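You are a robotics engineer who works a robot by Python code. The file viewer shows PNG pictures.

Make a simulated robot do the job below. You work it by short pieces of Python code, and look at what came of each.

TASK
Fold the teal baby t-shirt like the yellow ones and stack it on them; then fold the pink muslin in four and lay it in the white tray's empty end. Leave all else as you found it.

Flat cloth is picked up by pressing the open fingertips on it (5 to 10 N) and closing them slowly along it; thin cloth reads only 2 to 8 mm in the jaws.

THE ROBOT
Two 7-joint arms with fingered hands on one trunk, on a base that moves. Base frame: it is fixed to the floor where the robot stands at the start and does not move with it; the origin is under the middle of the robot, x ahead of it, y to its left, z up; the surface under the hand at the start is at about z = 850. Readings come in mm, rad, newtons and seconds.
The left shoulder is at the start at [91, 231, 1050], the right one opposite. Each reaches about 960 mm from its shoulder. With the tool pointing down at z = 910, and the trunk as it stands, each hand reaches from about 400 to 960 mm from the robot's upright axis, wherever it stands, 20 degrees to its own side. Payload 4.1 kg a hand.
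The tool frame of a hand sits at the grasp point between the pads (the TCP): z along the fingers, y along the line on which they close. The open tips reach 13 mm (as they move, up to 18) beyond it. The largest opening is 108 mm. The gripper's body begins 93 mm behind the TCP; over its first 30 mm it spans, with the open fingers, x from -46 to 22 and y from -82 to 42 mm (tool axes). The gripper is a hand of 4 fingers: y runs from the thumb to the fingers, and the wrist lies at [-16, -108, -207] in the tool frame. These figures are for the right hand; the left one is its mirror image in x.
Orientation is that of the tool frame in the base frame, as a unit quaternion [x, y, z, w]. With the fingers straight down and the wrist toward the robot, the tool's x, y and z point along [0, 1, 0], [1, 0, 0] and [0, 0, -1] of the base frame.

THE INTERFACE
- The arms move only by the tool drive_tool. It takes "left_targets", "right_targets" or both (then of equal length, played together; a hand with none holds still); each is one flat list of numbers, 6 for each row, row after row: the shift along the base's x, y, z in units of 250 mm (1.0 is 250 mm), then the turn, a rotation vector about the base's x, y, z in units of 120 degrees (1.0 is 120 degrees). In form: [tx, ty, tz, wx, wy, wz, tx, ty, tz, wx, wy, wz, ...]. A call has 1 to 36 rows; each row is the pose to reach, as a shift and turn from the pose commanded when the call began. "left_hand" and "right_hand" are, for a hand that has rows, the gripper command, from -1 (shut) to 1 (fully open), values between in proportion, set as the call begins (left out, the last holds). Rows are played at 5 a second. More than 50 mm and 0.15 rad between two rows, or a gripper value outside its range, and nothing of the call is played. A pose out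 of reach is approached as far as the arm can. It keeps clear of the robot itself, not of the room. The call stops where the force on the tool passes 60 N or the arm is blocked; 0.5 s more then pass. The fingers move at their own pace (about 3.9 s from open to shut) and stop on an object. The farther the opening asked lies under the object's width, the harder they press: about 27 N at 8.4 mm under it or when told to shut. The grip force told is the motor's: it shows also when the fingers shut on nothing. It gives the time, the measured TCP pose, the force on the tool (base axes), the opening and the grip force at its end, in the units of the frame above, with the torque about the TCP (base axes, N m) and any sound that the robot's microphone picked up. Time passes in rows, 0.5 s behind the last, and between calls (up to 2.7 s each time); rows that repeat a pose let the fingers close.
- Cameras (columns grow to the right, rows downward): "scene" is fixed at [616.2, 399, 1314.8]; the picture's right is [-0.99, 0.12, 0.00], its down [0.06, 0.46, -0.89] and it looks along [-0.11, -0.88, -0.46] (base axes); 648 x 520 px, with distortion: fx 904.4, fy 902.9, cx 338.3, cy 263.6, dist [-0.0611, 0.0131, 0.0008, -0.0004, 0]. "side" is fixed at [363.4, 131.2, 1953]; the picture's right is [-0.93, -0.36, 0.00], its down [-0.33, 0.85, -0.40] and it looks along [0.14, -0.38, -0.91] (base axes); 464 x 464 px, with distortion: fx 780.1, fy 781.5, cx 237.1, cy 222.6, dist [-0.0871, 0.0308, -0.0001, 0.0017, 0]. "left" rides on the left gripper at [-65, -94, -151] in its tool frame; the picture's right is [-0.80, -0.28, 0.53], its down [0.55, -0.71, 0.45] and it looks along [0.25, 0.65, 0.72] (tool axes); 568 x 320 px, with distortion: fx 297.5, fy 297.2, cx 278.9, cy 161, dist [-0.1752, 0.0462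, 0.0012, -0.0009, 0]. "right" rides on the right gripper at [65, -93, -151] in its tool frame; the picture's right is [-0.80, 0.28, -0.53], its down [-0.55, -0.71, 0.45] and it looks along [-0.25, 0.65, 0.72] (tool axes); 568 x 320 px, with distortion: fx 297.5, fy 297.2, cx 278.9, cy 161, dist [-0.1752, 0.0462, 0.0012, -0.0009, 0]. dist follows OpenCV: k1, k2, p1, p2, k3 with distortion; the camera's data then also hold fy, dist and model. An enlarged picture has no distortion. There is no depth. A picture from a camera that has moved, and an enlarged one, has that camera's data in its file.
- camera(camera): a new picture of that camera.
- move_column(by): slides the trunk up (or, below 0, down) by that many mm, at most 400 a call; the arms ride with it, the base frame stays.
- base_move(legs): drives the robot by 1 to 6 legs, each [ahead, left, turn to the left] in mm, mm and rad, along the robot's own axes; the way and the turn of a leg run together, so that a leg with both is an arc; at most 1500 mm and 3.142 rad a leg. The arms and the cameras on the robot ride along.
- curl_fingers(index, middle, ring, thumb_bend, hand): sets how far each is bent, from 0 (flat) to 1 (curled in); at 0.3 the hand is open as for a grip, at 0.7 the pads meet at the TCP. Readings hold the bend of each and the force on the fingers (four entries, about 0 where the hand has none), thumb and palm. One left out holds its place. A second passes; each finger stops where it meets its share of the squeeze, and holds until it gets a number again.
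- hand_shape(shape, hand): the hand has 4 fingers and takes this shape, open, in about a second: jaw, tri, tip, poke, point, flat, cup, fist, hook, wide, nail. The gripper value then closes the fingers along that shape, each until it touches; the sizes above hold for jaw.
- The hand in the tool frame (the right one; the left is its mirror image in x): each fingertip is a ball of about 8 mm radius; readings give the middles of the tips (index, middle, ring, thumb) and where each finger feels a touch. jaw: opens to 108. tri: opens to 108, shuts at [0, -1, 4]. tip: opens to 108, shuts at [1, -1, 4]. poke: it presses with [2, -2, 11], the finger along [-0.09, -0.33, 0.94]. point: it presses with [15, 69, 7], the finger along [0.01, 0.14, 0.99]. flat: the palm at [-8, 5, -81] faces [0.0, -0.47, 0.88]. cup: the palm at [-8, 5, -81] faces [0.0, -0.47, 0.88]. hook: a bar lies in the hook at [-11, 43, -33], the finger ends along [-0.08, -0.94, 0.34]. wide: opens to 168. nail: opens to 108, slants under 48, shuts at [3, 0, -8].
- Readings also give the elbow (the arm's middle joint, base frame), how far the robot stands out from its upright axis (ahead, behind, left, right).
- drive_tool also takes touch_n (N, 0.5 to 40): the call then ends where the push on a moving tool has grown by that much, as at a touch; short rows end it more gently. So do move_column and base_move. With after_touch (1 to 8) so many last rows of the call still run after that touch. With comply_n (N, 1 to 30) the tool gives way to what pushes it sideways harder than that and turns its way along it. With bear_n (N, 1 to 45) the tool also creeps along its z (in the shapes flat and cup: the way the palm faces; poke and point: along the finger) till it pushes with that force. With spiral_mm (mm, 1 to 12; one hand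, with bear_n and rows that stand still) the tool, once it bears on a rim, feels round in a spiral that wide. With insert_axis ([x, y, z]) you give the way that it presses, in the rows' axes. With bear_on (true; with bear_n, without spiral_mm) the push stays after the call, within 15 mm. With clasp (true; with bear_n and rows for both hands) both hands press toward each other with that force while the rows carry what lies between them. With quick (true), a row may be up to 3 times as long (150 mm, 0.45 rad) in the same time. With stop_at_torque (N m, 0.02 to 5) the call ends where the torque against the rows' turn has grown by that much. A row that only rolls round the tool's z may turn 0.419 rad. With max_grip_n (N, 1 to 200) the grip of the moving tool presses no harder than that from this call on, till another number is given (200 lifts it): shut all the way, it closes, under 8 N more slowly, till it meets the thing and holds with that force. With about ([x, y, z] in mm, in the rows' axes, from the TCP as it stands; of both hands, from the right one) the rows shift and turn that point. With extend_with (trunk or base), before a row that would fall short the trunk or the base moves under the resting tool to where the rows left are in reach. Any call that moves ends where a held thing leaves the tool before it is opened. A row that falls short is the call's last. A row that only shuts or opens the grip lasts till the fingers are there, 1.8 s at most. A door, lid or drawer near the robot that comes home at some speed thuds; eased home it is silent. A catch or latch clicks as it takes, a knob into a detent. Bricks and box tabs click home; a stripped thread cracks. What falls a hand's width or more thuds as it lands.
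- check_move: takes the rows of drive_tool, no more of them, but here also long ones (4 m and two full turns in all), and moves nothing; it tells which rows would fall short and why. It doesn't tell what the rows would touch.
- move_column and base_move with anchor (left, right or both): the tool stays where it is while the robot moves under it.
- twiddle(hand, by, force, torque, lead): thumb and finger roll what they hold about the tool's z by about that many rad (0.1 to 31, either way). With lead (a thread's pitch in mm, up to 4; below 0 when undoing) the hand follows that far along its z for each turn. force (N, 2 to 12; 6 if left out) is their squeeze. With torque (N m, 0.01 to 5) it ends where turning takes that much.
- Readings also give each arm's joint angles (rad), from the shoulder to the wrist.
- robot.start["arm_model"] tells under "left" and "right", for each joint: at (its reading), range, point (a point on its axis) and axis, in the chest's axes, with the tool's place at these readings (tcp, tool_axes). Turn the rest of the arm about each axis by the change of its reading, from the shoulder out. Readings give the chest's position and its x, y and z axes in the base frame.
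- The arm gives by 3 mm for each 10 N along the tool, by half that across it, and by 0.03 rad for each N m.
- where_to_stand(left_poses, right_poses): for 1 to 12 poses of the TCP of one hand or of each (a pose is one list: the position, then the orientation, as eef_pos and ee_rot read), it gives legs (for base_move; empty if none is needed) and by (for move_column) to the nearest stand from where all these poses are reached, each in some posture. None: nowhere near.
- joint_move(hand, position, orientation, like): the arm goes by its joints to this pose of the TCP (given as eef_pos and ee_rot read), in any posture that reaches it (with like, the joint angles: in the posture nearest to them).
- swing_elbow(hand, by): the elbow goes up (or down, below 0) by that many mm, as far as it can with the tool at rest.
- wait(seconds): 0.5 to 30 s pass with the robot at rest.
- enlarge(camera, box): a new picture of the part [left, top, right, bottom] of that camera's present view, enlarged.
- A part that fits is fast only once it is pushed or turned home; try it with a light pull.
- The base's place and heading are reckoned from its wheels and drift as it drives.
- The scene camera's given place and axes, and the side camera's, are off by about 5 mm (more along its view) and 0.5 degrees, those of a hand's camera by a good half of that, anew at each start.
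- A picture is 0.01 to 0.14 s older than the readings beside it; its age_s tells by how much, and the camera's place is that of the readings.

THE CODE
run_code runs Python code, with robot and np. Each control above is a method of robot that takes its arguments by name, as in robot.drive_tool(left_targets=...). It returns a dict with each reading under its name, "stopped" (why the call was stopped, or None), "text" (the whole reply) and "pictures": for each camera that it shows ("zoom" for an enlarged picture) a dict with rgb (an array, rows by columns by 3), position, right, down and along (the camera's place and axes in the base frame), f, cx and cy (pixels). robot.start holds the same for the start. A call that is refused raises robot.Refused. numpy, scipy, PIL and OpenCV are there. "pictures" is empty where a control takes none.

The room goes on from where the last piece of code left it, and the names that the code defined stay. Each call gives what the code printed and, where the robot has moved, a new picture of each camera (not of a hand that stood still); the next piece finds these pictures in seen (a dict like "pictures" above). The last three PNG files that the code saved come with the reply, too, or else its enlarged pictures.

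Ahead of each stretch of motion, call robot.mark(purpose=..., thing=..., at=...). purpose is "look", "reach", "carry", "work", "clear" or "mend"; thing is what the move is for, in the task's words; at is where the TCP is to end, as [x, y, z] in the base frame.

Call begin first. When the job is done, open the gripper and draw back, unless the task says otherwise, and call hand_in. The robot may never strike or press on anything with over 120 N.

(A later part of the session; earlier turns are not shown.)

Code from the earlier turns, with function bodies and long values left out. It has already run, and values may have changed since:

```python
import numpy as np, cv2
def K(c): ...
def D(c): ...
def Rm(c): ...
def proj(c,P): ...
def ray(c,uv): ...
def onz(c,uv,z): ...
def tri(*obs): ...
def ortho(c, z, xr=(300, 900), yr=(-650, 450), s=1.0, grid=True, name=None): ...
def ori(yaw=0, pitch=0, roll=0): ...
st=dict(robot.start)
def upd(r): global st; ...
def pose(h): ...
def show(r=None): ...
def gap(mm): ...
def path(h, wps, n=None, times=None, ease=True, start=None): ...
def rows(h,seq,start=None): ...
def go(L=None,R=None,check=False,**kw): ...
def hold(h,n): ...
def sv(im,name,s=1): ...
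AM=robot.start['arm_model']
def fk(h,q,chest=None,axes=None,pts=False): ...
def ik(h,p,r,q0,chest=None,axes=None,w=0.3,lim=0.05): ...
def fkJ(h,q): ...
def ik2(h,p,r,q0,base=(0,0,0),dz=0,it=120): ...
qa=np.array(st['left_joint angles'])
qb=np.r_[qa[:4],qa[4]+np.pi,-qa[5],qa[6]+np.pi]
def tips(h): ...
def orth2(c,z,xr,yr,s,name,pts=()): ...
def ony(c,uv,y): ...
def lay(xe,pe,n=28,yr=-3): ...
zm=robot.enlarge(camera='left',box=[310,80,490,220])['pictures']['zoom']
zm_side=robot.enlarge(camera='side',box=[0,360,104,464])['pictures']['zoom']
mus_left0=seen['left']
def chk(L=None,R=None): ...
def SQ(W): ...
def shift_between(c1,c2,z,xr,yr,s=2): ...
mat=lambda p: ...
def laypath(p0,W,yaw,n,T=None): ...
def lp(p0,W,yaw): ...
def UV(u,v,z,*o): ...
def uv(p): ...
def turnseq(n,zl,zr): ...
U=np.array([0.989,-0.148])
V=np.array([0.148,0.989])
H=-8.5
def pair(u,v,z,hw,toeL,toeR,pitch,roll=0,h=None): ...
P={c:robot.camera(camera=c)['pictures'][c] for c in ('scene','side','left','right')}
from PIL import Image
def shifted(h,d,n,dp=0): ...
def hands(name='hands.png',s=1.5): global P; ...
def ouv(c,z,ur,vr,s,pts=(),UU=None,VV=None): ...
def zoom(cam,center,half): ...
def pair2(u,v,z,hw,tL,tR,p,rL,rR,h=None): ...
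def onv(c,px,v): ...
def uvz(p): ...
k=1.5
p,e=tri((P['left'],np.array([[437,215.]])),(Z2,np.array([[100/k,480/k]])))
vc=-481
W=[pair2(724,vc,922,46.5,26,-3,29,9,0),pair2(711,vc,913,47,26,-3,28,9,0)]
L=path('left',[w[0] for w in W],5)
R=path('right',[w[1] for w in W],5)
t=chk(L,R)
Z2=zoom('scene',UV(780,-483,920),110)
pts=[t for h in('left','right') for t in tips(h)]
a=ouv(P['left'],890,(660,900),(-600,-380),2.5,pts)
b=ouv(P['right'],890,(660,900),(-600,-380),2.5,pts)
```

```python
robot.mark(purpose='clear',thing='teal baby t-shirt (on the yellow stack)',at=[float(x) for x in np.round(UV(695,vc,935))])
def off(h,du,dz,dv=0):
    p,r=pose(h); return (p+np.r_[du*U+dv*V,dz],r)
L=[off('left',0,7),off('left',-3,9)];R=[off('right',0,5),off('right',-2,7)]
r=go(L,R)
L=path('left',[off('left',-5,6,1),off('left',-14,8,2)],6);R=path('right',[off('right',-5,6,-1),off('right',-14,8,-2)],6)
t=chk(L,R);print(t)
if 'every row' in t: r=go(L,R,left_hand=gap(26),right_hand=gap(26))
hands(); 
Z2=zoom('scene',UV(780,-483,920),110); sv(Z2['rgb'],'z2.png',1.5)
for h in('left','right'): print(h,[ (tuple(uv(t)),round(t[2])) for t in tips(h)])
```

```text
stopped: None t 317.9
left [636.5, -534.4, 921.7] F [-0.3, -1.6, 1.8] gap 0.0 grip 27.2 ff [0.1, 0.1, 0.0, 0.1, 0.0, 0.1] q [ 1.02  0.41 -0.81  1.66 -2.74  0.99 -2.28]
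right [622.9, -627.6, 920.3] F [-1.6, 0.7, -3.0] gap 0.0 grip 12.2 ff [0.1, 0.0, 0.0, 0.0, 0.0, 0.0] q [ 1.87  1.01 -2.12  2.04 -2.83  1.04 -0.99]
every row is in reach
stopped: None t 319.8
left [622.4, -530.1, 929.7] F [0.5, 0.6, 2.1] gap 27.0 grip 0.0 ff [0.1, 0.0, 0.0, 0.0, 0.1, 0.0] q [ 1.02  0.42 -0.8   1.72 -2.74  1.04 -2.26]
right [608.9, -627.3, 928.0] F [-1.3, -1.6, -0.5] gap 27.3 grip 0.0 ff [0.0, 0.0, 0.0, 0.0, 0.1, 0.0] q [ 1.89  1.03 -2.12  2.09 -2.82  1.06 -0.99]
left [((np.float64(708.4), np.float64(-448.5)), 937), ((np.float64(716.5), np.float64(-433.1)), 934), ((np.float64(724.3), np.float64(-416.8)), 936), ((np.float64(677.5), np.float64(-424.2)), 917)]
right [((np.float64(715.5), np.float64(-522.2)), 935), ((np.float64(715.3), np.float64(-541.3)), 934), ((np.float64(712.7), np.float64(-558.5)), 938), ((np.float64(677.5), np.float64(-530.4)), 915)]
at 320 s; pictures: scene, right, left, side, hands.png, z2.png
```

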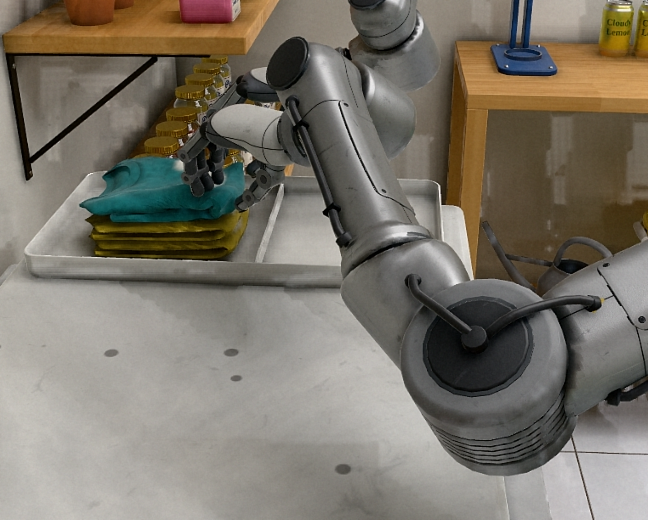

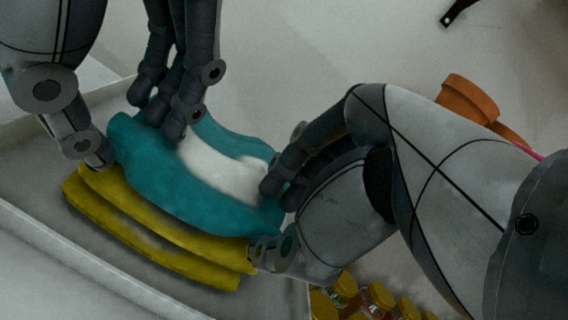

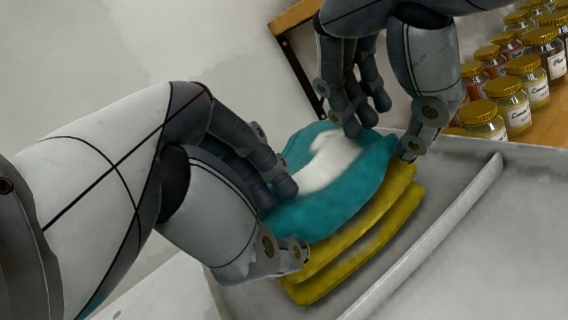

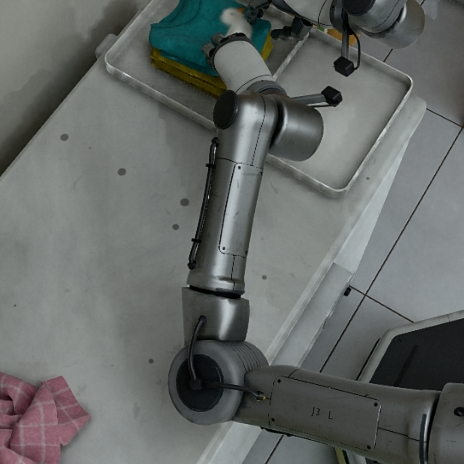

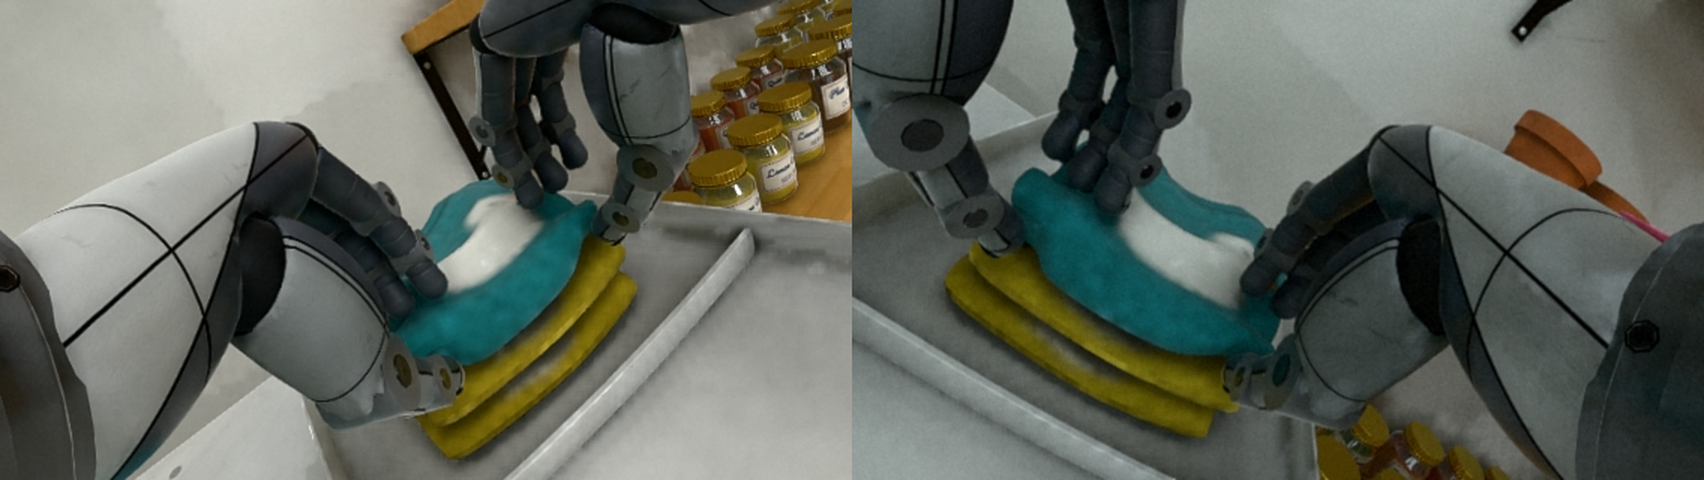

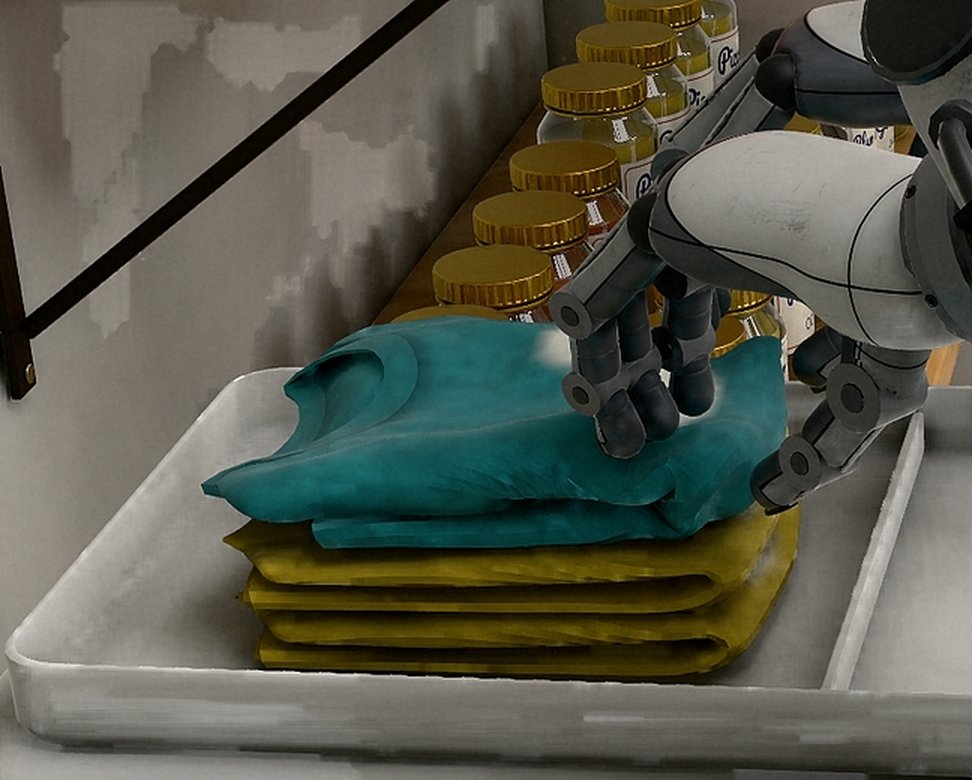

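```python
p,e=tri((P['left'],np.array([[395,135.]])),(Z2,np.array([[778/k,338/k]]))); print('R tab',uvz(p),e)
p,e=tri((P['right'],np.array([[115,113.]])),(Z2,np.array([[680/k,465/k]]))); print('L tab',uvz(p),e)
ZM=robot.enlarge(camera='side',box=[0,344,120,464])['pictures']['zoom']; sv(ZM['rgb'],'zm_now.png',1.6)
print(type(mus_left0), type(zm), type(zm_side))
for nm,c in (('ml0',mus_left0),('zm',zm)):
    print(nm,c['position'],c['rgb'].shape); sv(c['rgb'],nm+'.png',2)
```

```text
R tab [ 691.7 -538.4  920.6] [2.166115999651356, 2.1661159996513213]
L tab [ 706.9 -413.9  925.3] [0.9002493425251812, 0.9002493425251019]
<class 'dict'> <class 'dict'> <class 'dict'>
ml0 [ 469.1  105.3 1158.1] (320, 568, 3)
zm [ 469.1  105.3 1158.1] (319, 568, 3)
at 320 s; pictures: zm_now.png, ml0.png, zm.png
```

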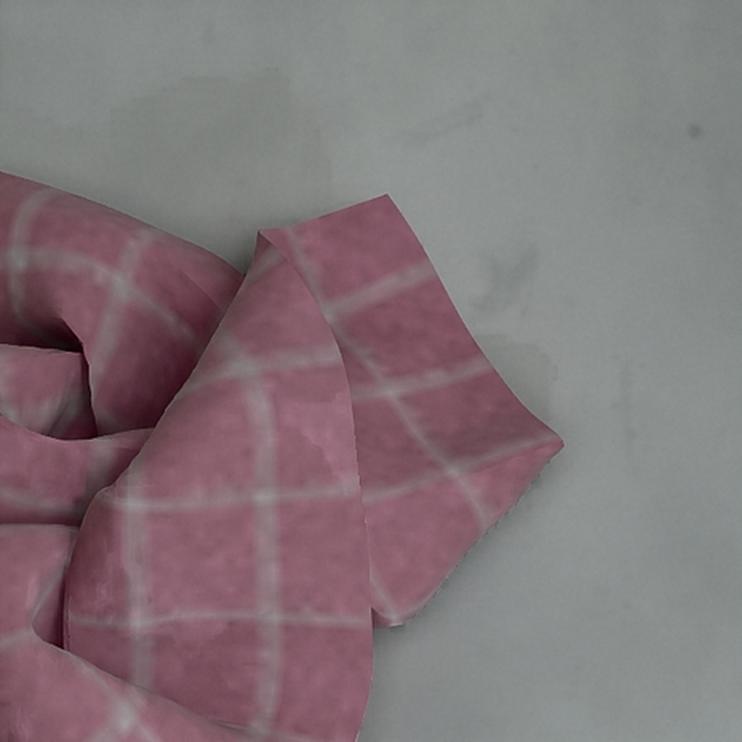

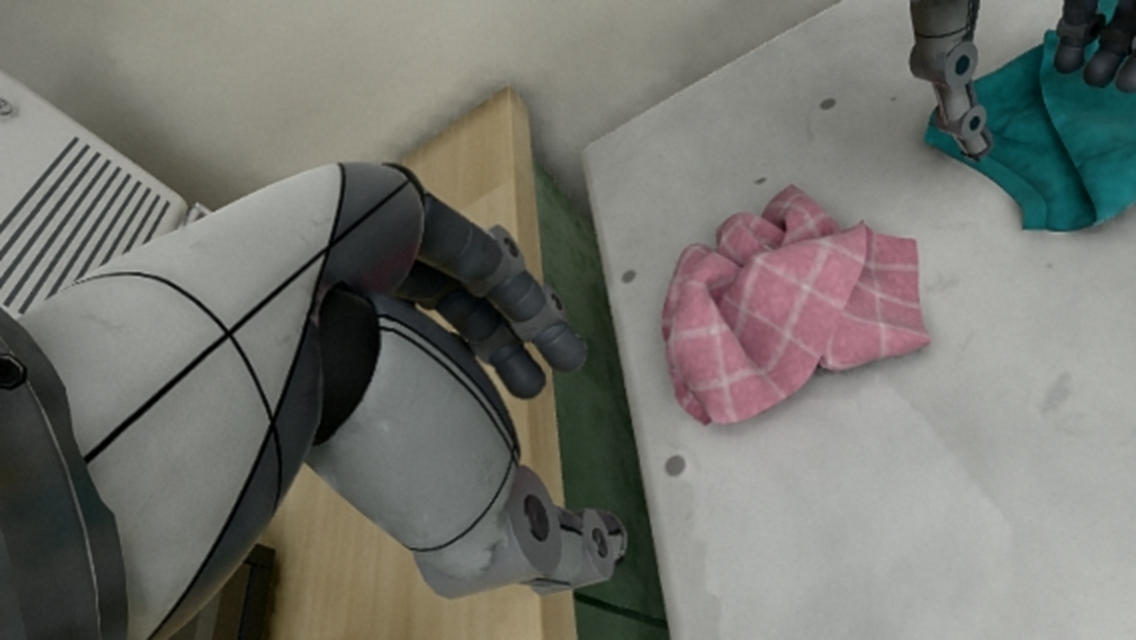

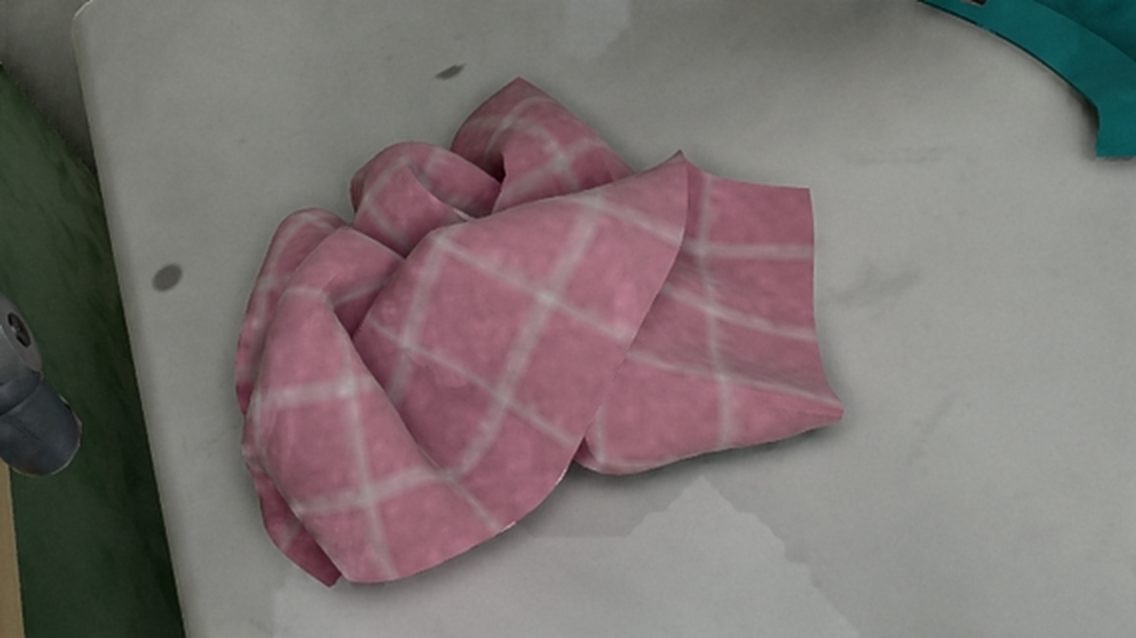

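```python
kk=1.6
for nm,a_,b_ in [('C1',(387,194),(808,188)),('near fold',(563,445),(842,413)),('raised',(260,231),(680,150)),('p4',(400,626),(610,472))]:
    p,e=tri((ZM,np.array([[a_[0]/kk,a_[1]/kk]])),(zm,np.array([[b_[0]/2,b_[1]/2]]))); print(nm,np.round(p,1),uvz(p),np.round(e,1), 'onz',uvz(onz(ZM,np.array([[a_[0]/kk,a_[1]/kk]]),854)[0]),uvz(onz(zm,np.array([[b_[0]/2,b_[1]/2]]),854)[0]))
a=ouv(zm,856,(560,820),(50,300),2.6); b=ouv(ZM,856,(560,820),(50,300),2.6)
Image.fromarray(np.hstack([a,b])).save('o.png')
print(np.round(AM['right']['range'],2)); print({k_:st[k_] for k_ in st if 'stand' in k_ or 'base' in k_ or 'chest' in k_})
```

```text
C1 [688.9 -11.8 842.4] [683.   90.2 842.4] [0.5 0.5] onz [679.7  91.7 854. ] [674.2  92.9 854. ]
near fold [621.4  27.5 854.3] [610.5 119.1 854.3] [0.8 0.8] onz [610.9 119.8 854. ] [610.4 118.4 854. ]
raised [706.4   9.5 864.3] [697.2 113.9 864.3] [0.3 0.3] onz [700.7 113.6 854. ] [705.9 111.5 854. ]
p4 [639.8  76.9 850.9] [621.4 170.8 850.9] [1. 1.] onz [620.6 171.9 854. ] [619.6 169.8 854. ]
[[-1.15  2.97]
 [-0.4   2.57]
 [-2.57  2.57]
 [ 0.03  2.51]
 [-2.86  2.86]
 [-2.01  2.01]
 [-3.    3.  ]]
{'stands out': [720.0, 290.0, 380.0, 520.0], 'chest position': [-13.2, -294.8, 1143.9], 'chest axes': [[0.9862, -0.1652, -0.0045], [0.1653, 0.9863, 0.0009], [0.0043, -0.0016, 1.0]]}
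at 320 s; pictures: o.png
```

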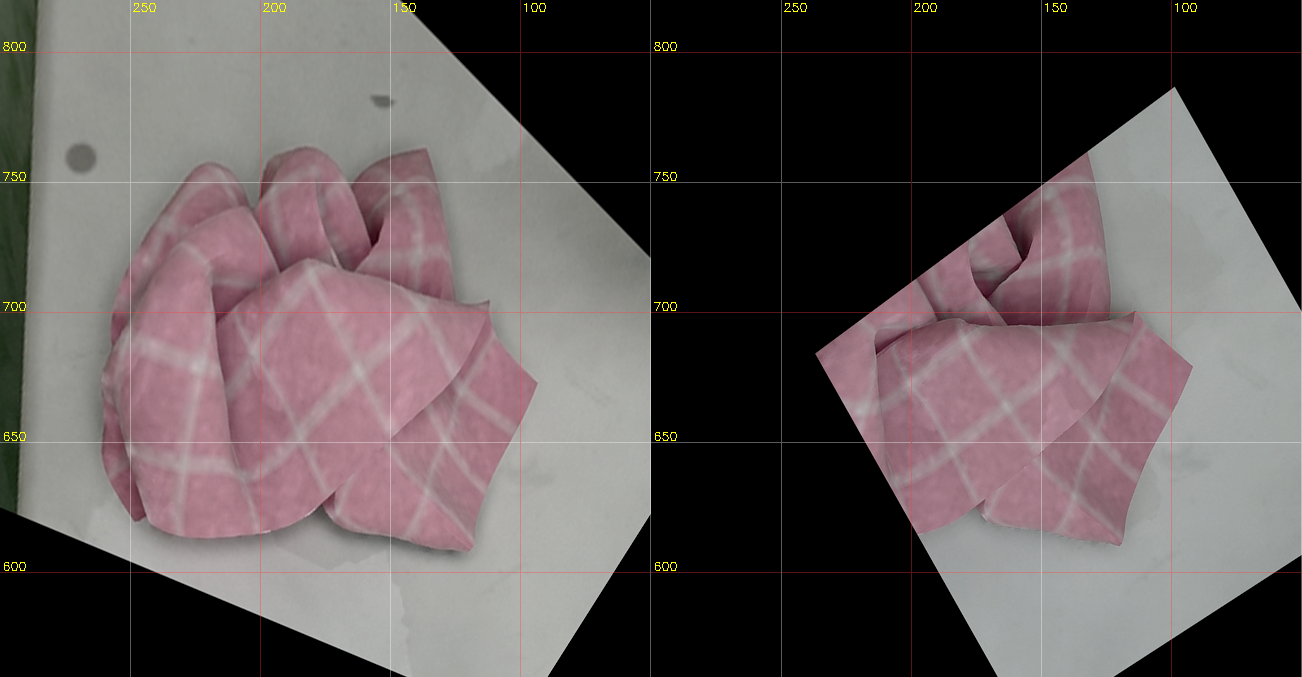

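```python
print(qa,qb)
def B_of(ub,vb,hd): p=ub*U+vb*V; return (p[0],p[1],hd)
def PO(u,v,z,yaw,pitch=0,roll=0): return np.array(UV(u,v,z)),ori(H+yaw,pitch,roll)
seeds={'left':[np.array([1.37,.87,-1.45,1.14,-1.54,.72,-2.4]),np.array([1.0,.6,-.8,1.7,-2.2,1.0,-1.8])],'right':[np.array([1.48,.37,-1.39,.84,-1.73,.84,-2.4]),np.array([1.9,1.0,-2.0,2.0,-2.4,1.0,-1.0])]}
def marg(h,po,base,dz=120):
    best=-9
    for s in seeds[h]:
        q,n,m=ik2(h,po[0],po[1],s,base,dz,it=70)
        sc=m if n<3 else -n/100
        if q[5]<0: sc-=0.0
        best=max(best,sc)
    return best
def rectposes(c,h1,L=340,sgn=+1):
    d=np.array([np.cos(np.radians(h1)),np.sin(np.radians(h1))]); l=np.array([-d[1],d[0]]); c=np.array(c,float); out=[]
    hw=L/2-20
    for nm,s,z,p in (('lay',L*0.55,930,15),('end1',-L/4+22,885,33)):
        a=c+s*d+hw*l; b=c+s*d-hw*l
        out+= [(nm+'L','left',PO(a[0],a[1],z,h1,p,-5)),(nm+'R','right',PO(b[0],b[1],z,h1,p,5))]
    h2=h1+90*sgn; d2=np.array([np.cos(np.radians(h2)),np.sin(np.radians(h2))]); l2=np.array([-d2[1],d2[0]]); hw=L/4-22
    tL,tR=((25,-15) if sgn>0 else (-5,15))
    for nm,s,z,p in (('pin2',L/2-10,864,0),('end2',-L/2+25,885,30)):
        a=c+s*d2+hw*l2; b=c+s*d2-hw*l2
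        out+= [(nm+'L','left',PO(a[0],a[1],z,h2-tL,p,-7)),(nm+'R','right',PO(b[0],b[1],z,h2+tR,p,7))]
    return out
common=[('C1','right',PO(655,103,865,60,0,5)),('trayL','left',PO(500,-420,895,-12,30,-7)),('trayR','right',PO(500,-545,895,5,30,7))]
for vb,hd in ((-220,-9.2),(-160,-9.2),(-200,5)):
    B=B_of(29,vb,hd); print('base',vb,hd,[(n,round(marg(h,po,B),2)) for n,h,po in common])
    for c,h1,sg in (((680,-110),60,-1),((680,-60),65,-1),((620,-90),-20,1),((620,-40),-15,1)):
        print('  ',c,h1,[(n,round(marg(h,po,B),2)) for n,h,po in rectposes(c,h1,sgn=sg)])
```

```text
[ 1.824  0.778 -1.112  1.751 -1.803  1.656 -1.803] [ 1.824       0.778      -1.112       1.751       1.33859265 -1.656
  1.33859265]
base -220 -9.2 [('C1', np.float64(-1.03)), ('trayL', np.float64(0.38)), ('trayR', np.float64(0.11))]
   (680, -110) 60 [('layL', np.float64(0.46)), ('layR', np.float64(-2.3)), ('end1L', np.float64(0.33)), ('end1R', np.float64(0.52)), ('pin2L', np.float64(-0.47)), ('pin2R', np.float64(0.86)), ('end2L', np.float64(0.39)), ('end2R', np.float64(0.3))]
   (680, -60) 65 [('layL', np.float64(0.44)), ('layR', np.float64(-4.27)), ('end1L', np.float64(0.3)), ('end1R', np.float64(0.48)), ('pin2L', np.float64(-0.35)), ('pin2R', np.float64(0.79)), ('end2L', np.float64(0.37)), ('end2R', np.float64(0.28))]
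   (620, -90) -20 [('layL', np.float64(-0.09)), ('layR', np.float64(0.66)), ('end1L', np.float64(0.46)), ('end1R', np.float64(0.34)), ('pin2L', np.float64(0.53)), ('pin2R', np.float64(-2.05)), ('end2L', np.float64(0.38)), ('end2R', np.float64(0.59))]
   (620, -40) -15 [('layL', np.float64(-0.07)), ('layR', np.float64(0.69)), ('end1L', np.float64(0.46)), ('end1R', np.float64(0.34)), ('pin2L', np.float64(0.51)), ('pin2R', np.float64(-4.43)), ('end2L', np.float64(0.38)), ('end2R', np.float64(0.59))]
base -160 -9.2 [('C1', np.float64(-0.62)), ('trayL', np.float64(0.31)), ('trayR', np.float64(-1.29))]
   (680, -110) 60 [('layL', np.float64(0.44)), ('layR', np.float64(-2.27)), ('end1L', np.float64(0.33)), ('end1R', np.float64(0.48)), ('pin2L', np.float64(-0.24)), ('pin2R', np.float64(0.84)), ('end2L', np.float64(0.32)), ('end2R', np.float64(0.38))]
   (680, -60) 65 [('layL', np.float64(0.42)), ('layR', np.float64(-3.57)), ('end1L', np.float64(0.33)), ('end1R', np.float64(0.46)), ('pin2L', np.float64(0.0)), ('pin2R', np.float64(0.89)), ('end2L', np.float64(0.29)), ('end2R', np.float64(0.36))]
   (620, -90) -20 [('layL', np.float64(0.2)), ('layR', np.float64(0.6)), ('end1L', np.float64(0.36)), ('end1R', np.float64(0.35)), ('pin2L', np.float64(0.54)), ('pin2R', np.float64(-1.36)), ('end2L', np.float64(0.29)), ('end2R', np.float64(0.62))]
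   (620, -40) -15 [('layL', np.float64(0.25)), ('layR', np.float64(0.64)), ('end1L', np.float64(0.37)), ('end1R', np.float64(0.37)), ('pin2L', np.float64(0.5)), ('pin2R', np.float64(-2.32)), ('end2L', np.float64(0.36)), ('end2R', np.float64(0.57))]
base -200 5 [('C1', np.float64(0.06)), ('trayL', np.float64(0.21)), ('trayR', np.float64(-0.14))]
   (680, -110) 60 [('layL', np.float64(0.54)), ('layR', np.float64(-0.24)), ('end1L', np.float64(0.32)), ('end1R', np.float64(0.51)), ('pin2L', np.float64(-2.2)), ('pin2R', np.float64(0.77)), ('end2L', np.float64(0.48)), ('end2R', np.float64(0.4))]
   (680, -60) 65 [('layL', np.float64(0.51)), ('layR', np.float64(-5.63)), ('end1L', np.float64(0.34)), ('end1R', np.float64(0.5)), ('pin2L', np.float64(-1.59)), ('pin2R', np.float64(0.81)), ('end2L', np.float64(0.46)), ('end2R', np.float64(0.41))]
   (620, -90) -20 [('layL', np.float64(-0.73)), ('layR', np.float64(0.57)), ('end1L', np.float64(0.43)), ('end1R', np.float64(0.3)), ('pin2L', np.float64(0.74)), ('pin2R', np.float64(-0.43)), ('end2L', np.float64(0.21)), ('end2R', np.float64(0.55))]
   (620, -40) -15 [('layL', np.float64(-0.56)), ('layR', np.float64(0.6)), ('end1L', np.float64(0.43)), ('end1R', np.float64(0.35)), ('pin2L', np.float64(0.7)), ('pin2R', np.float64(-0.96)), ('end2L', np.float64(0.27)), ('end2R', np.float64(0.6))]
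at 320 s; pictures: none, as the robot has not moved
```

```python
B=B_of(29,-293,-9.2)
def dirs(h): d=np.array([np.cos(np.radians(h)),np.sin(np.radians(h))]); return d,np.array([-d[1],d[0]])
L_=340
for c,h1 in (((680,-170),70),((680,-170),80),((680,-190),90)):
    d,l=dirs(h1); c=np.array(c,float); hw=L_/2-20; print(c,h1)
    for nm,s,z in (('lay',L_*0.65,900),('end1',-L_/4+22,885)):
        for h,sg in (('left',1),('right',-1)):
            a=c+s*d+sg*hw*l
            print('  ',nm,h,np.round(a),[(yw,p,round(float(marg(h,PO(a[0],a[1],z,yw,p,-5*sg),B)),2)) for yw,p in ((h1,30),(h1-20,30),(h1-40,30),(h1-20,15))])
    h2=h1-90; d2,l2=dirs(h2); hw=L_/4-22
    for nm,s,z,p in (('pin2',L_/2-10,864,0),('end2',-L_/2+25,885,32)):
        for h,sg in (('left',1),('right',-1)):
            a=c+s*d2+sg*hw*l2
            print('  ',nm,h,np.round(a),[(t,round(float(marg(h,PO(a[0],a[1],z,h2-sg*t,p,-7*sg),B)),2)) for t in (-5,5,15)])
print('C1 left',[(y,round(float(marg('left',PO(655,110,864,y,0,-5),B)),2)) for y in (0,20,68,100,136)])
```

```text
[ 680. -170.] 70
   lay left [615.  89.] [(70, 30, 0.29), (50, 30, 0.32), (30, 30, -0.12), (50, 15, 0.44)]
   lay right [897. -14.] [(70, 30, -3.66), (50, 30, -2.67), (30, 30, -1.69), (50, 15, -3.67)]
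   end1 left [ 517. -178.] [(70, 30, 0.34), (50, 30, 0.36), (30, 30, 0.29), (50, 15, 0.44)]
   end1 right [ 799. -281.] [(70, 30, 0.39), (50, 30, 0.58), (30, 30, 0.38), (50, 15, 0.23)]
   pin2 left [ 852. -166.] [(-5, 0.1), (5, -0.73), (15, -1.76)]
   pin2 right [ 809. -284.] [(-5, 0.77), (5, 0.82), (15, 0.86)]
   end2 left [565. -61.] [(-5, 0.23), (5, 0.33), (15, 0.43)]
   end2 right [ 522. -180.] [(-5, 0.24), (5, 0.29), (15, 0.35)]
[ 680. -170.] 80
   lay left [571.  74.] [(80, 30, 0.26), (60, 30, 0.26), (40, 30, 0.14), (60, 15, 0.37)]
   lay right [866.  22.] [(80, 30, -4.55), (60, 30, -3.29), (40, 30, -1.36), (60, 15, -4.17)]
   end1 left [ 521. -206.] [(80, 30, 0.29), (60, 30, 0.36), (40, 30, 0.38), (60, 15, 0.45)]
   end1 right [ 817. -258.] [(80, 30, -0.24), (60, 30, 0.43), (40, 30, 0.63), (60, 15, 0.21)]
   pin2 left [ 849. -136.] [(-5, 0.4), (5, 0.05), (15, -0.86)]
   pin2 right [ 827. -260.] [(-5, 0.72), (5, 0.77), (15, 0.73)]
   end2 left [548. -83.] [(-5, 0.08), (5, 0.16), (15, 0.26)]
   end2 right [ 526. -207.] [(-5, 0.33), (5, 0.39), (15, 0.35)]
[ 680. -190.] 90
   lay left [530.  31.] [(90, 30, 0.25), (70, 30, 0.26), (50, 30, 0.18), (70, 15, 0.35)]
   lay right [830.  31.] [(90, 30, -5.86), (70, 30, -2.37), (50, 30, -1.6), (70, 15, -2.91)]
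   end1 left [ 530. -253.] [(90, 30, 0.2), (70, 30, 0.3), (50, 30, 0.37), (70, 15, 0.42)]
   end1 right [ 830. -253.] [(90, 30, -2.72), (70, 30, 0.35), (50, 30, 0.51), (70, 15, 0.18)]
   pin2 left [ 840. -127.] [(-5, 0.75), (5, 0.43), (15, 0.08)]
   pin2 right [ 840. -253.] [(-5, 0.71), (5, 0.65), (15, 0.33)]
   end2 left [ 535. -127.] [(-5, 0.0), (5, -0.06), (15, 0.09)]
   end2 right [ 535. -253.] [(-5, 0.41), (5, 0.27), (15, 0.06)]
C1 left [(0, 0.48), (20, 0.76), (68, 0.66), (100, 0.47), (136, 0.34)]
at 320 s; pictures: none, as the robot has not moved
```

```python
def PQ(u,v,z,yaw,pitch=0,roll=0): return (np.array(UV(u,v,z)),ori(H+yaw,pitch,roll))
WL=[PQ(675,-425,975,-22,24,-8),PQ(640,-200,1010,30,10,-5),PQ(665,40,975,105,2,-5),PQ(679,108,915,136,0,-5)]
WR=[PQ(670,-528,972,-3,26,0),PQ(590,-500,1000,5,28,0),PQ(520,-440,1015,22,36,0),PQ(500,-410,1020,32,42,0)]
n=30
tm=[0.13,0.48,0.8,1]
L=path('left',WL,n,times=tm);R=path('right',WR,n,times=tm)
def maxstep(h,Ls):
    p0,r0=pose(h); a=b=0
    for p,r in Ls: a=max(a,np.linalg.norm(p-p0)); b=max(b,(r*r0.inv()).magnitude()); p0,r0=p,r
    return round(a,1),round(b,3)
print(maxstep('left',L),maxstep('right',R))
print(chk(L,R))
```

```text
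(np.float64(36.2), 0.176) (np.float64(13.5), 0.044)
right hand would fall short: row 20, 21, 22, 23, 24, 25, 26, 27, 28, 29, 30 (row 20: joint 4 at its end (1 is at the shoulder); short by 14.0 mm and 0.035 rad; another posture of the arm reaches the last pose; with extend_with the robot looks for a place from which the rows are in reach)
at 320 s; pictures: scene, side
```

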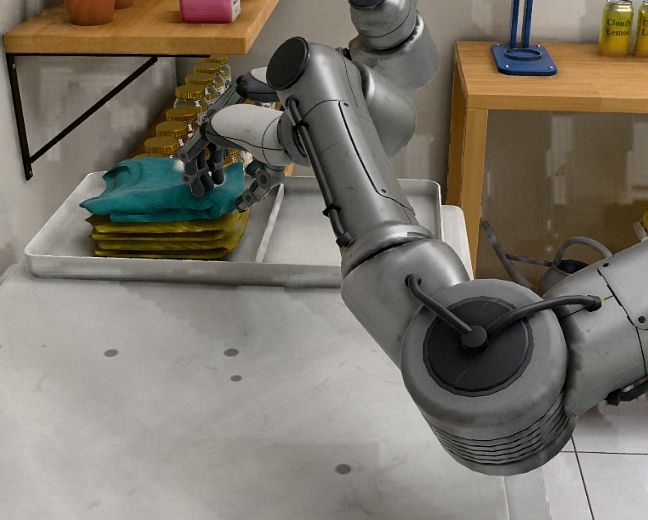

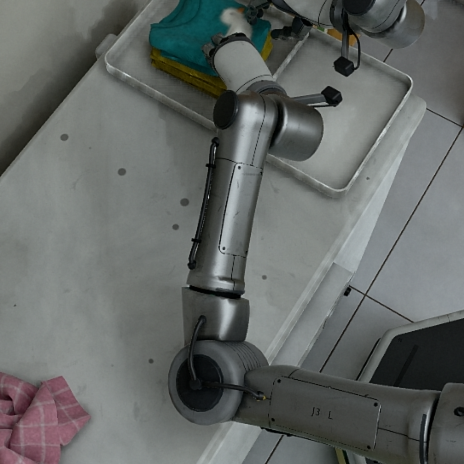

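```python
WL=[PQ(675,-425,975,-22,24,-8),PQ(640,-200,1010,38,10,-5),PQ(665,40,975,105,2,-5),PQ(679,108,915,136,0,-5)]
WR=[PQ(670,-528,972,-3,26,0),PQ(625,-505,1000,3,26,0),PQ(600,-455,1012,18,28,0),PQ(595,-425,1018,28,30,0)]
n=32; tm=[0.13,0.45,0.8,1]
L=path('left',WL,n,times=tm);R=path('right',WR,n,times=tm)
print(maxstep('left',L),maxstep('right',R))
t=chk(L,R);print(t)
robot.mark(purpose='reach',thing='pink muslin (free corner)',at=[float(x) for x in np.round(WL[-1][0])])
if 'every row' in t and maxstep('left',L)[1]<0.15:
    r=go(L,R,left_hand=gap(36),right_hand=gap(44))
    hands(); print(st['left_elbow'],st['right_elbow'])
    Z2=zoom('scene',UV(780,-483,920),110); sv(Z2['rgb'],'z2.png',1.5)
    pts=list(tips('left'))
    ZL=robot.enlarge(camera='left',box=[180,90,500,320])['pictures']['zoom']
    a=ouv(P['left'],854,(590,770),(30,210),4,pts); Image.fromarray(a).save('o.png')
```

```text
(np.float64(34.9), 0.135) (np.float64(9.7), 0.03)
every row is in reach
stopped: None t 327.4
left [688.3, 6.7, 915.9] F [-1.0, -0.4, 0.8] gap 35.4 grip 0.1 ff [0.1, 0.0, 0.1, 0.1, 0.0, 0.0] q [ 1.59  0.98 -1.8   1.07 -1.5   1.83 -0.41]
right [525.8, -508.7, 1018.4] F [-1.2, -1.2, -2.4] gap 44.1 grip 0.0 ff [0.0, 0.1, 0.0, 0.0, 0.0, 0.1] q [ 1.81  1.32 -1.72  2.36 -2.71  0.76 -1.49]
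[458.0, 74.0, 1228.0] [207.0, -850.0, 1309.0]
at 327 s; pictures: scene, right, left, side, hands.png, z2.png, o.png
```

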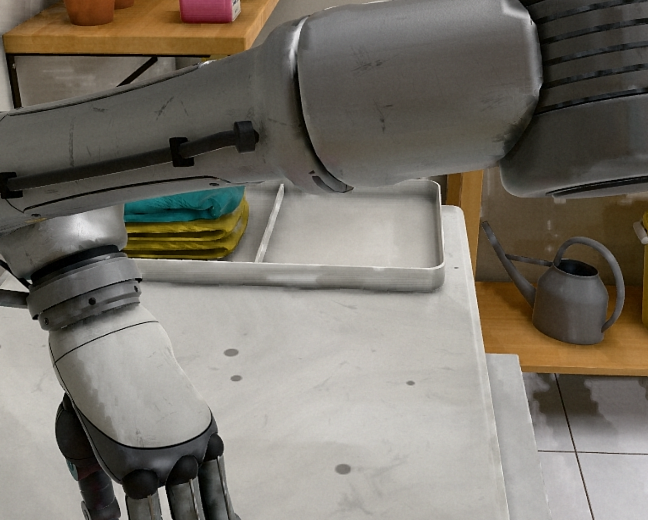

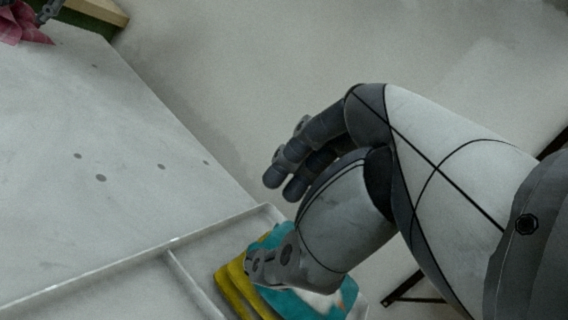

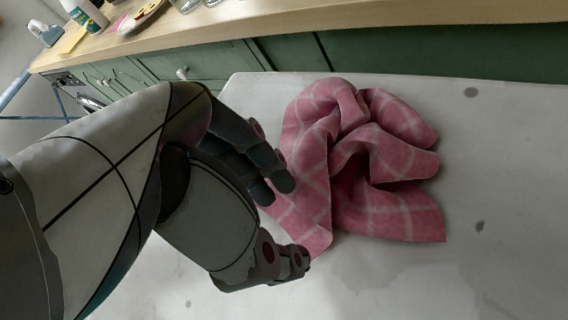

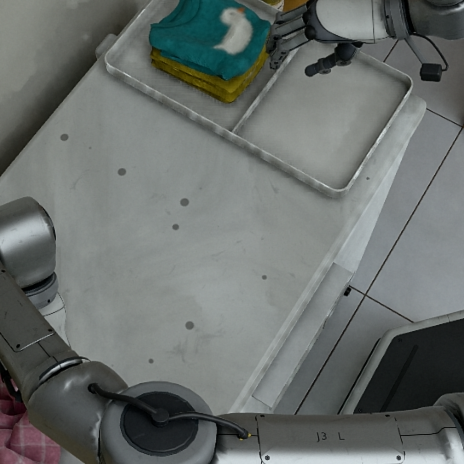

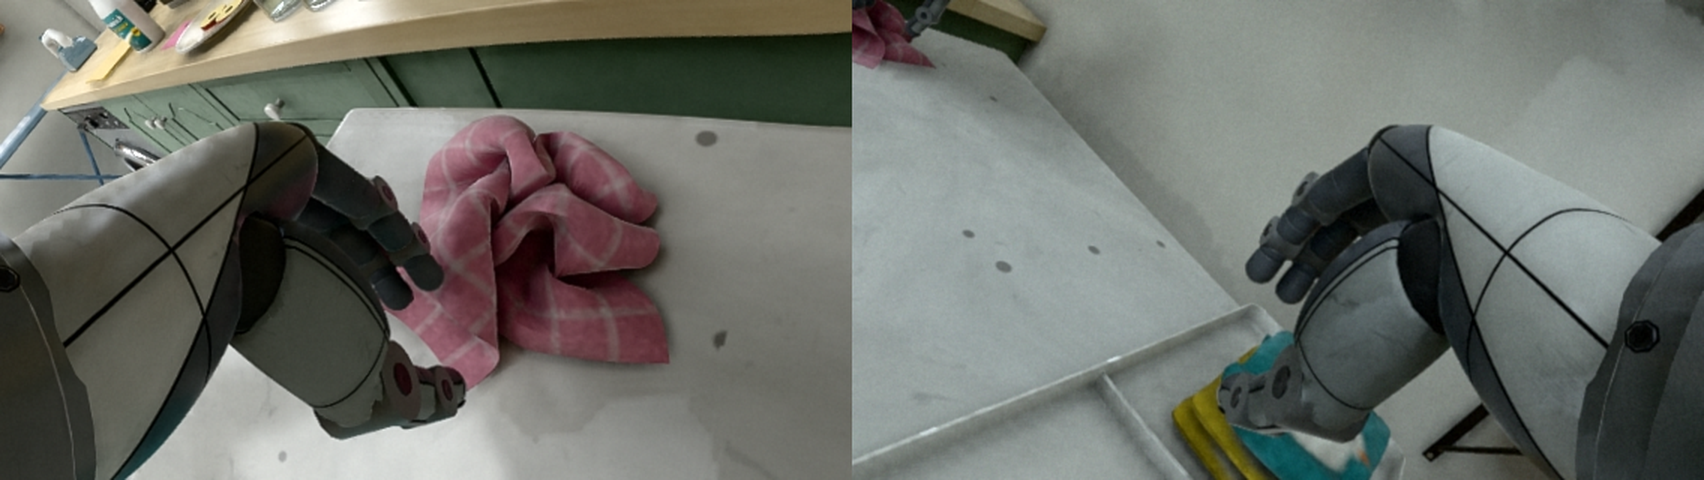

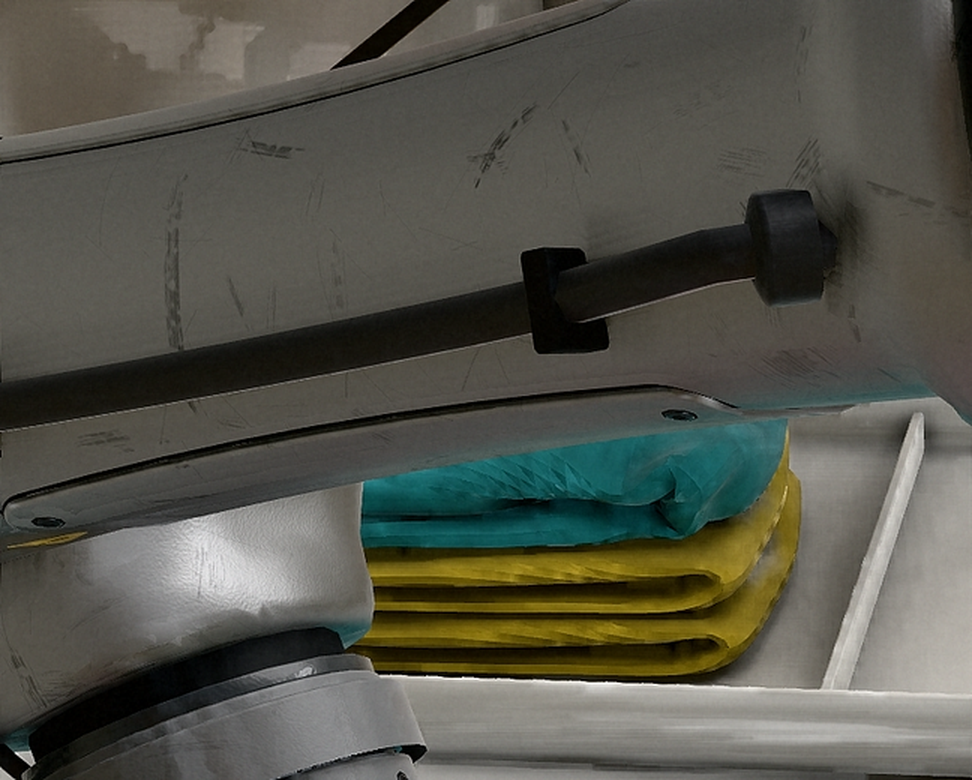

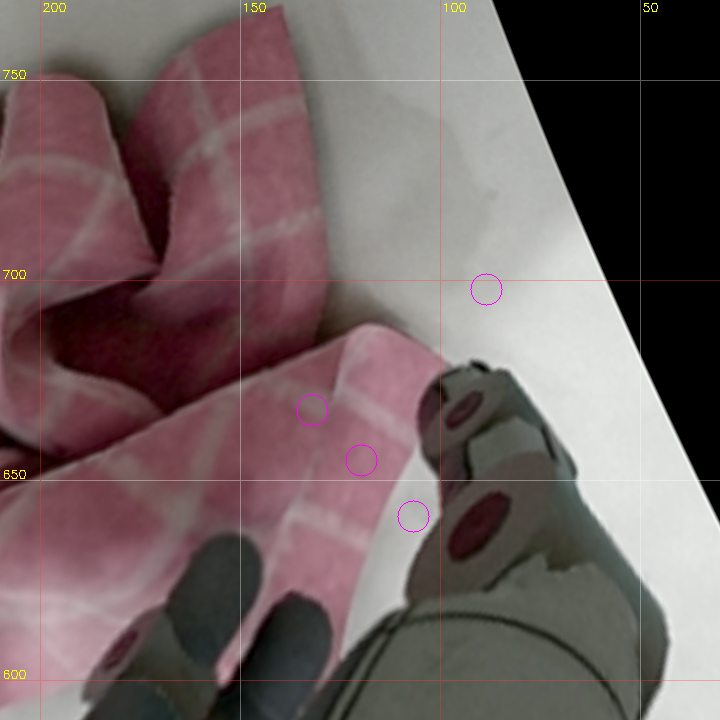

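```python
ZL=robot.enlarge(camera='left',box=[240,60,470,290])['pictures']['zoom']; sv(np.clip(255*(ZL['rgb']/255.)**0.8,0,255).astype(np.uint8),'zl.png',2.5)
ZR=robot.enlarge(camera='right',box=[0,0,110,62])['pictures']['zoom']; sv(np.clip(255*(ZR['rgb']/255.)**0.7,0,255).astype(np.uint8),'zr.png',2)
ZS=zoom('side',UV(780,-483,920),70); sv(ouv(ZS,915,(650,900),(-600,-370),3),'zs.png',1)
print(ZL['rgb'].shape)
```

```text
(319, 568, 3)
at 327 s; pictures: zl.png, zr.png, zs.png
```

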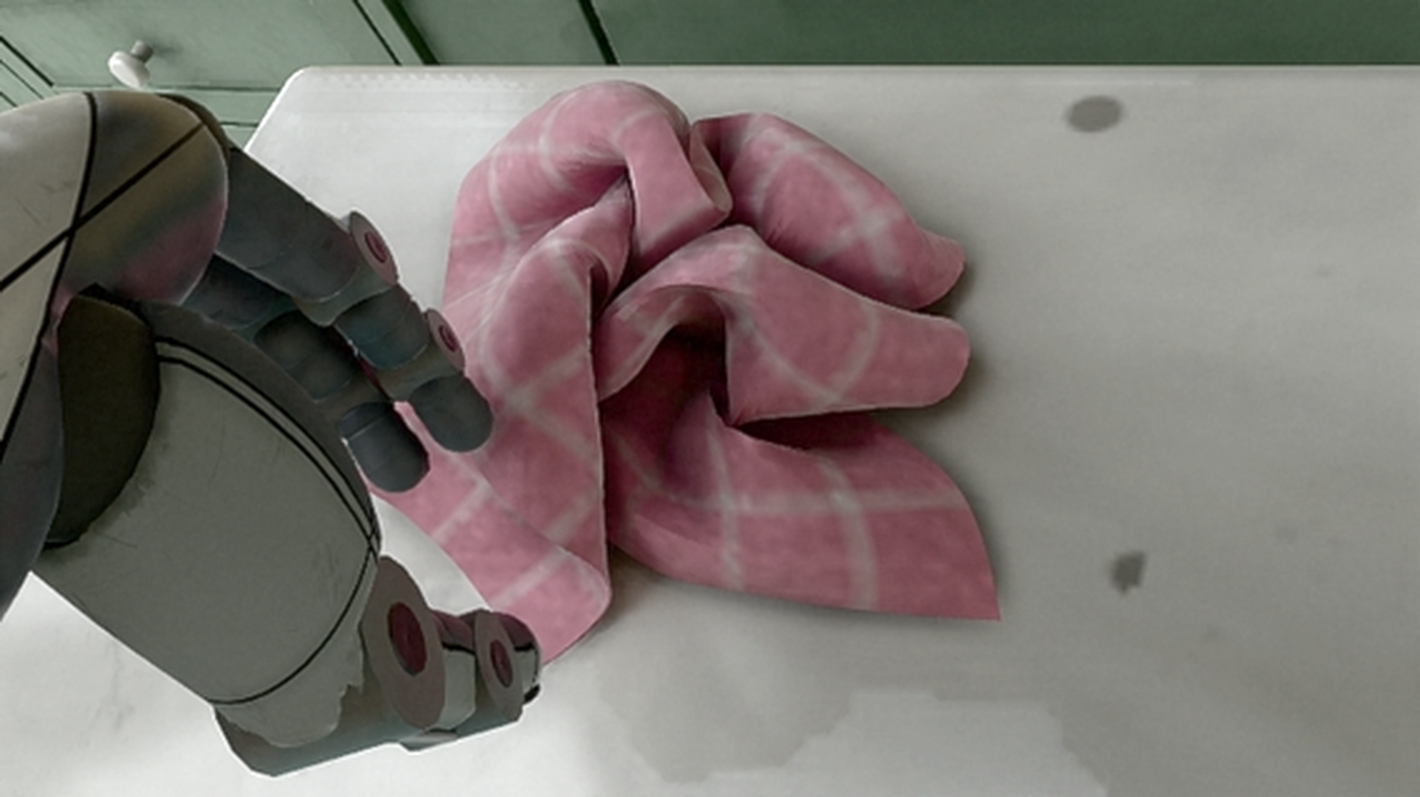

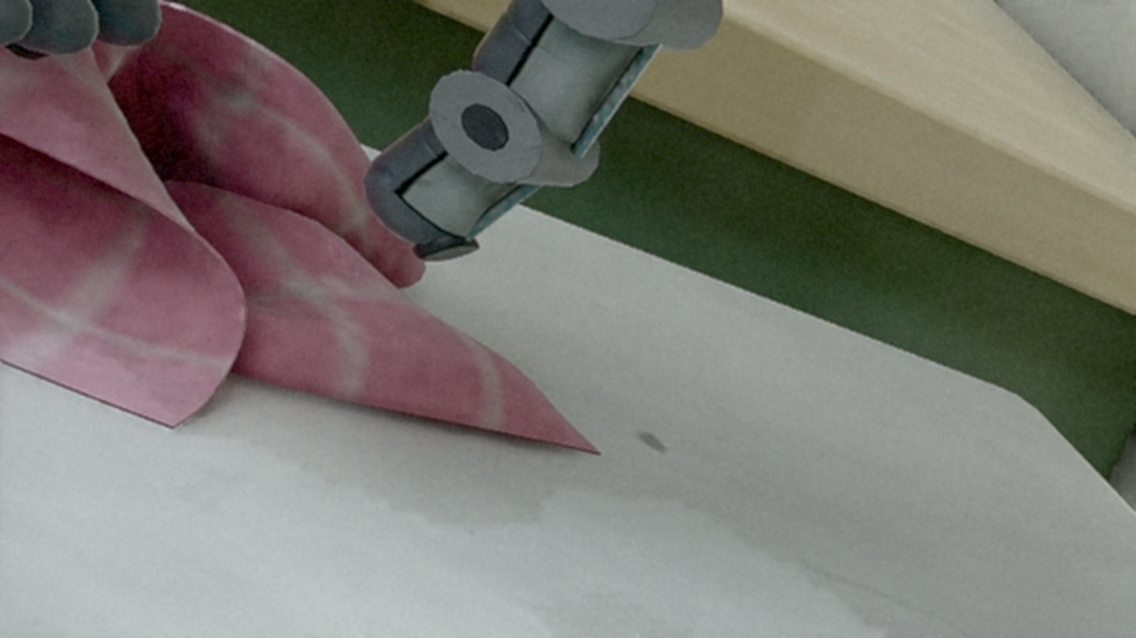

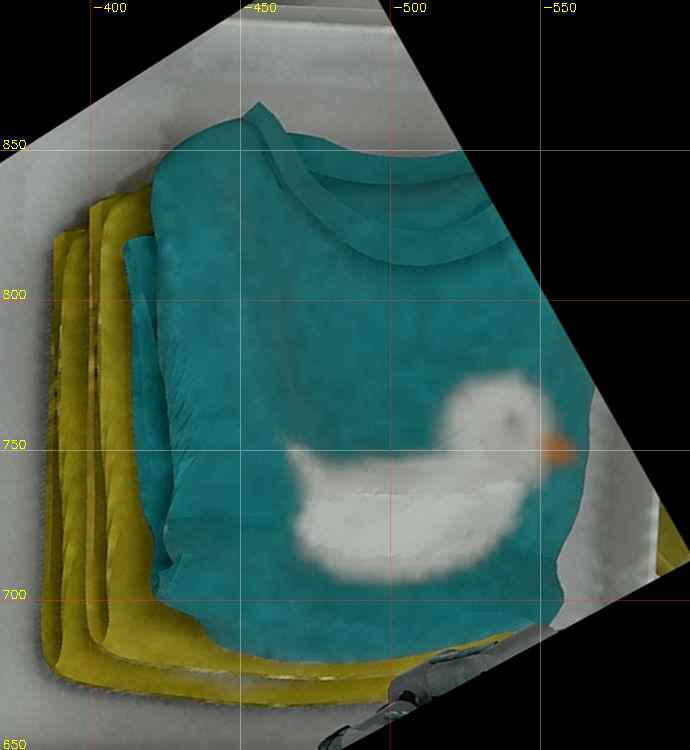

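```python
def T2(c1,p1,k1,c2,p2,k2):
    p,e=tri((c1,np.array([[p1[0]/k1,p1[1]/k1]])),(c2,np.array([[p2[0]/k2,p2[1]/k2]]))); return uvz(p),round(e[0],1)
print('CB',T2(ZL,(1000,618),2.5,ZR,(600,453),2),T2(ZL,(1000,618),2.5,zm,(520,78),2))
print('x2',T2(ZL,(728,500),2.5,ZR,(318,293),2),T2(ZL,(728,500),2.5,zm,(563,160),2))
print('x1',T2(ZL,(852,502),2.5,zm,(515,122),2))
print('lobe tip',T2(ZL,(965,350),2.5,ZR,(418,275),2))
print('lobe inner',T2(ZL,(737,425),2.5,zm,(500,190),2))
print('C1 onz',uvz(onz(ZR,np.array([[175/2,427/2]]),853)[0]))
a=ouv(ZL,856,(660,820),(80,260),4); b=ouv(zm,856,(660,820),(80,260),4)
Image.fromarray(np.hstack([a,b])).save('o.png')
```

```text
CB (array([770.7, 138.8, 854.7]), 1.8) (array([768.2, 138. , 851.4]), 2.9)
x2 (array([716.7, 143.7, 870.4]), 2.1) (array([713., 143., 867.]), 3.2)
x1 (array([737.9, 148.9, 865.9]), 4.1)
lobe tip (array([755.3, 192.6, 863.2]), 3.6)
lobe inner (array([710.7, 161.1, 870.2]), 2.4)
C1 onz [682.2  97.3 853. ]
at 327 s; pictures: o.png
```

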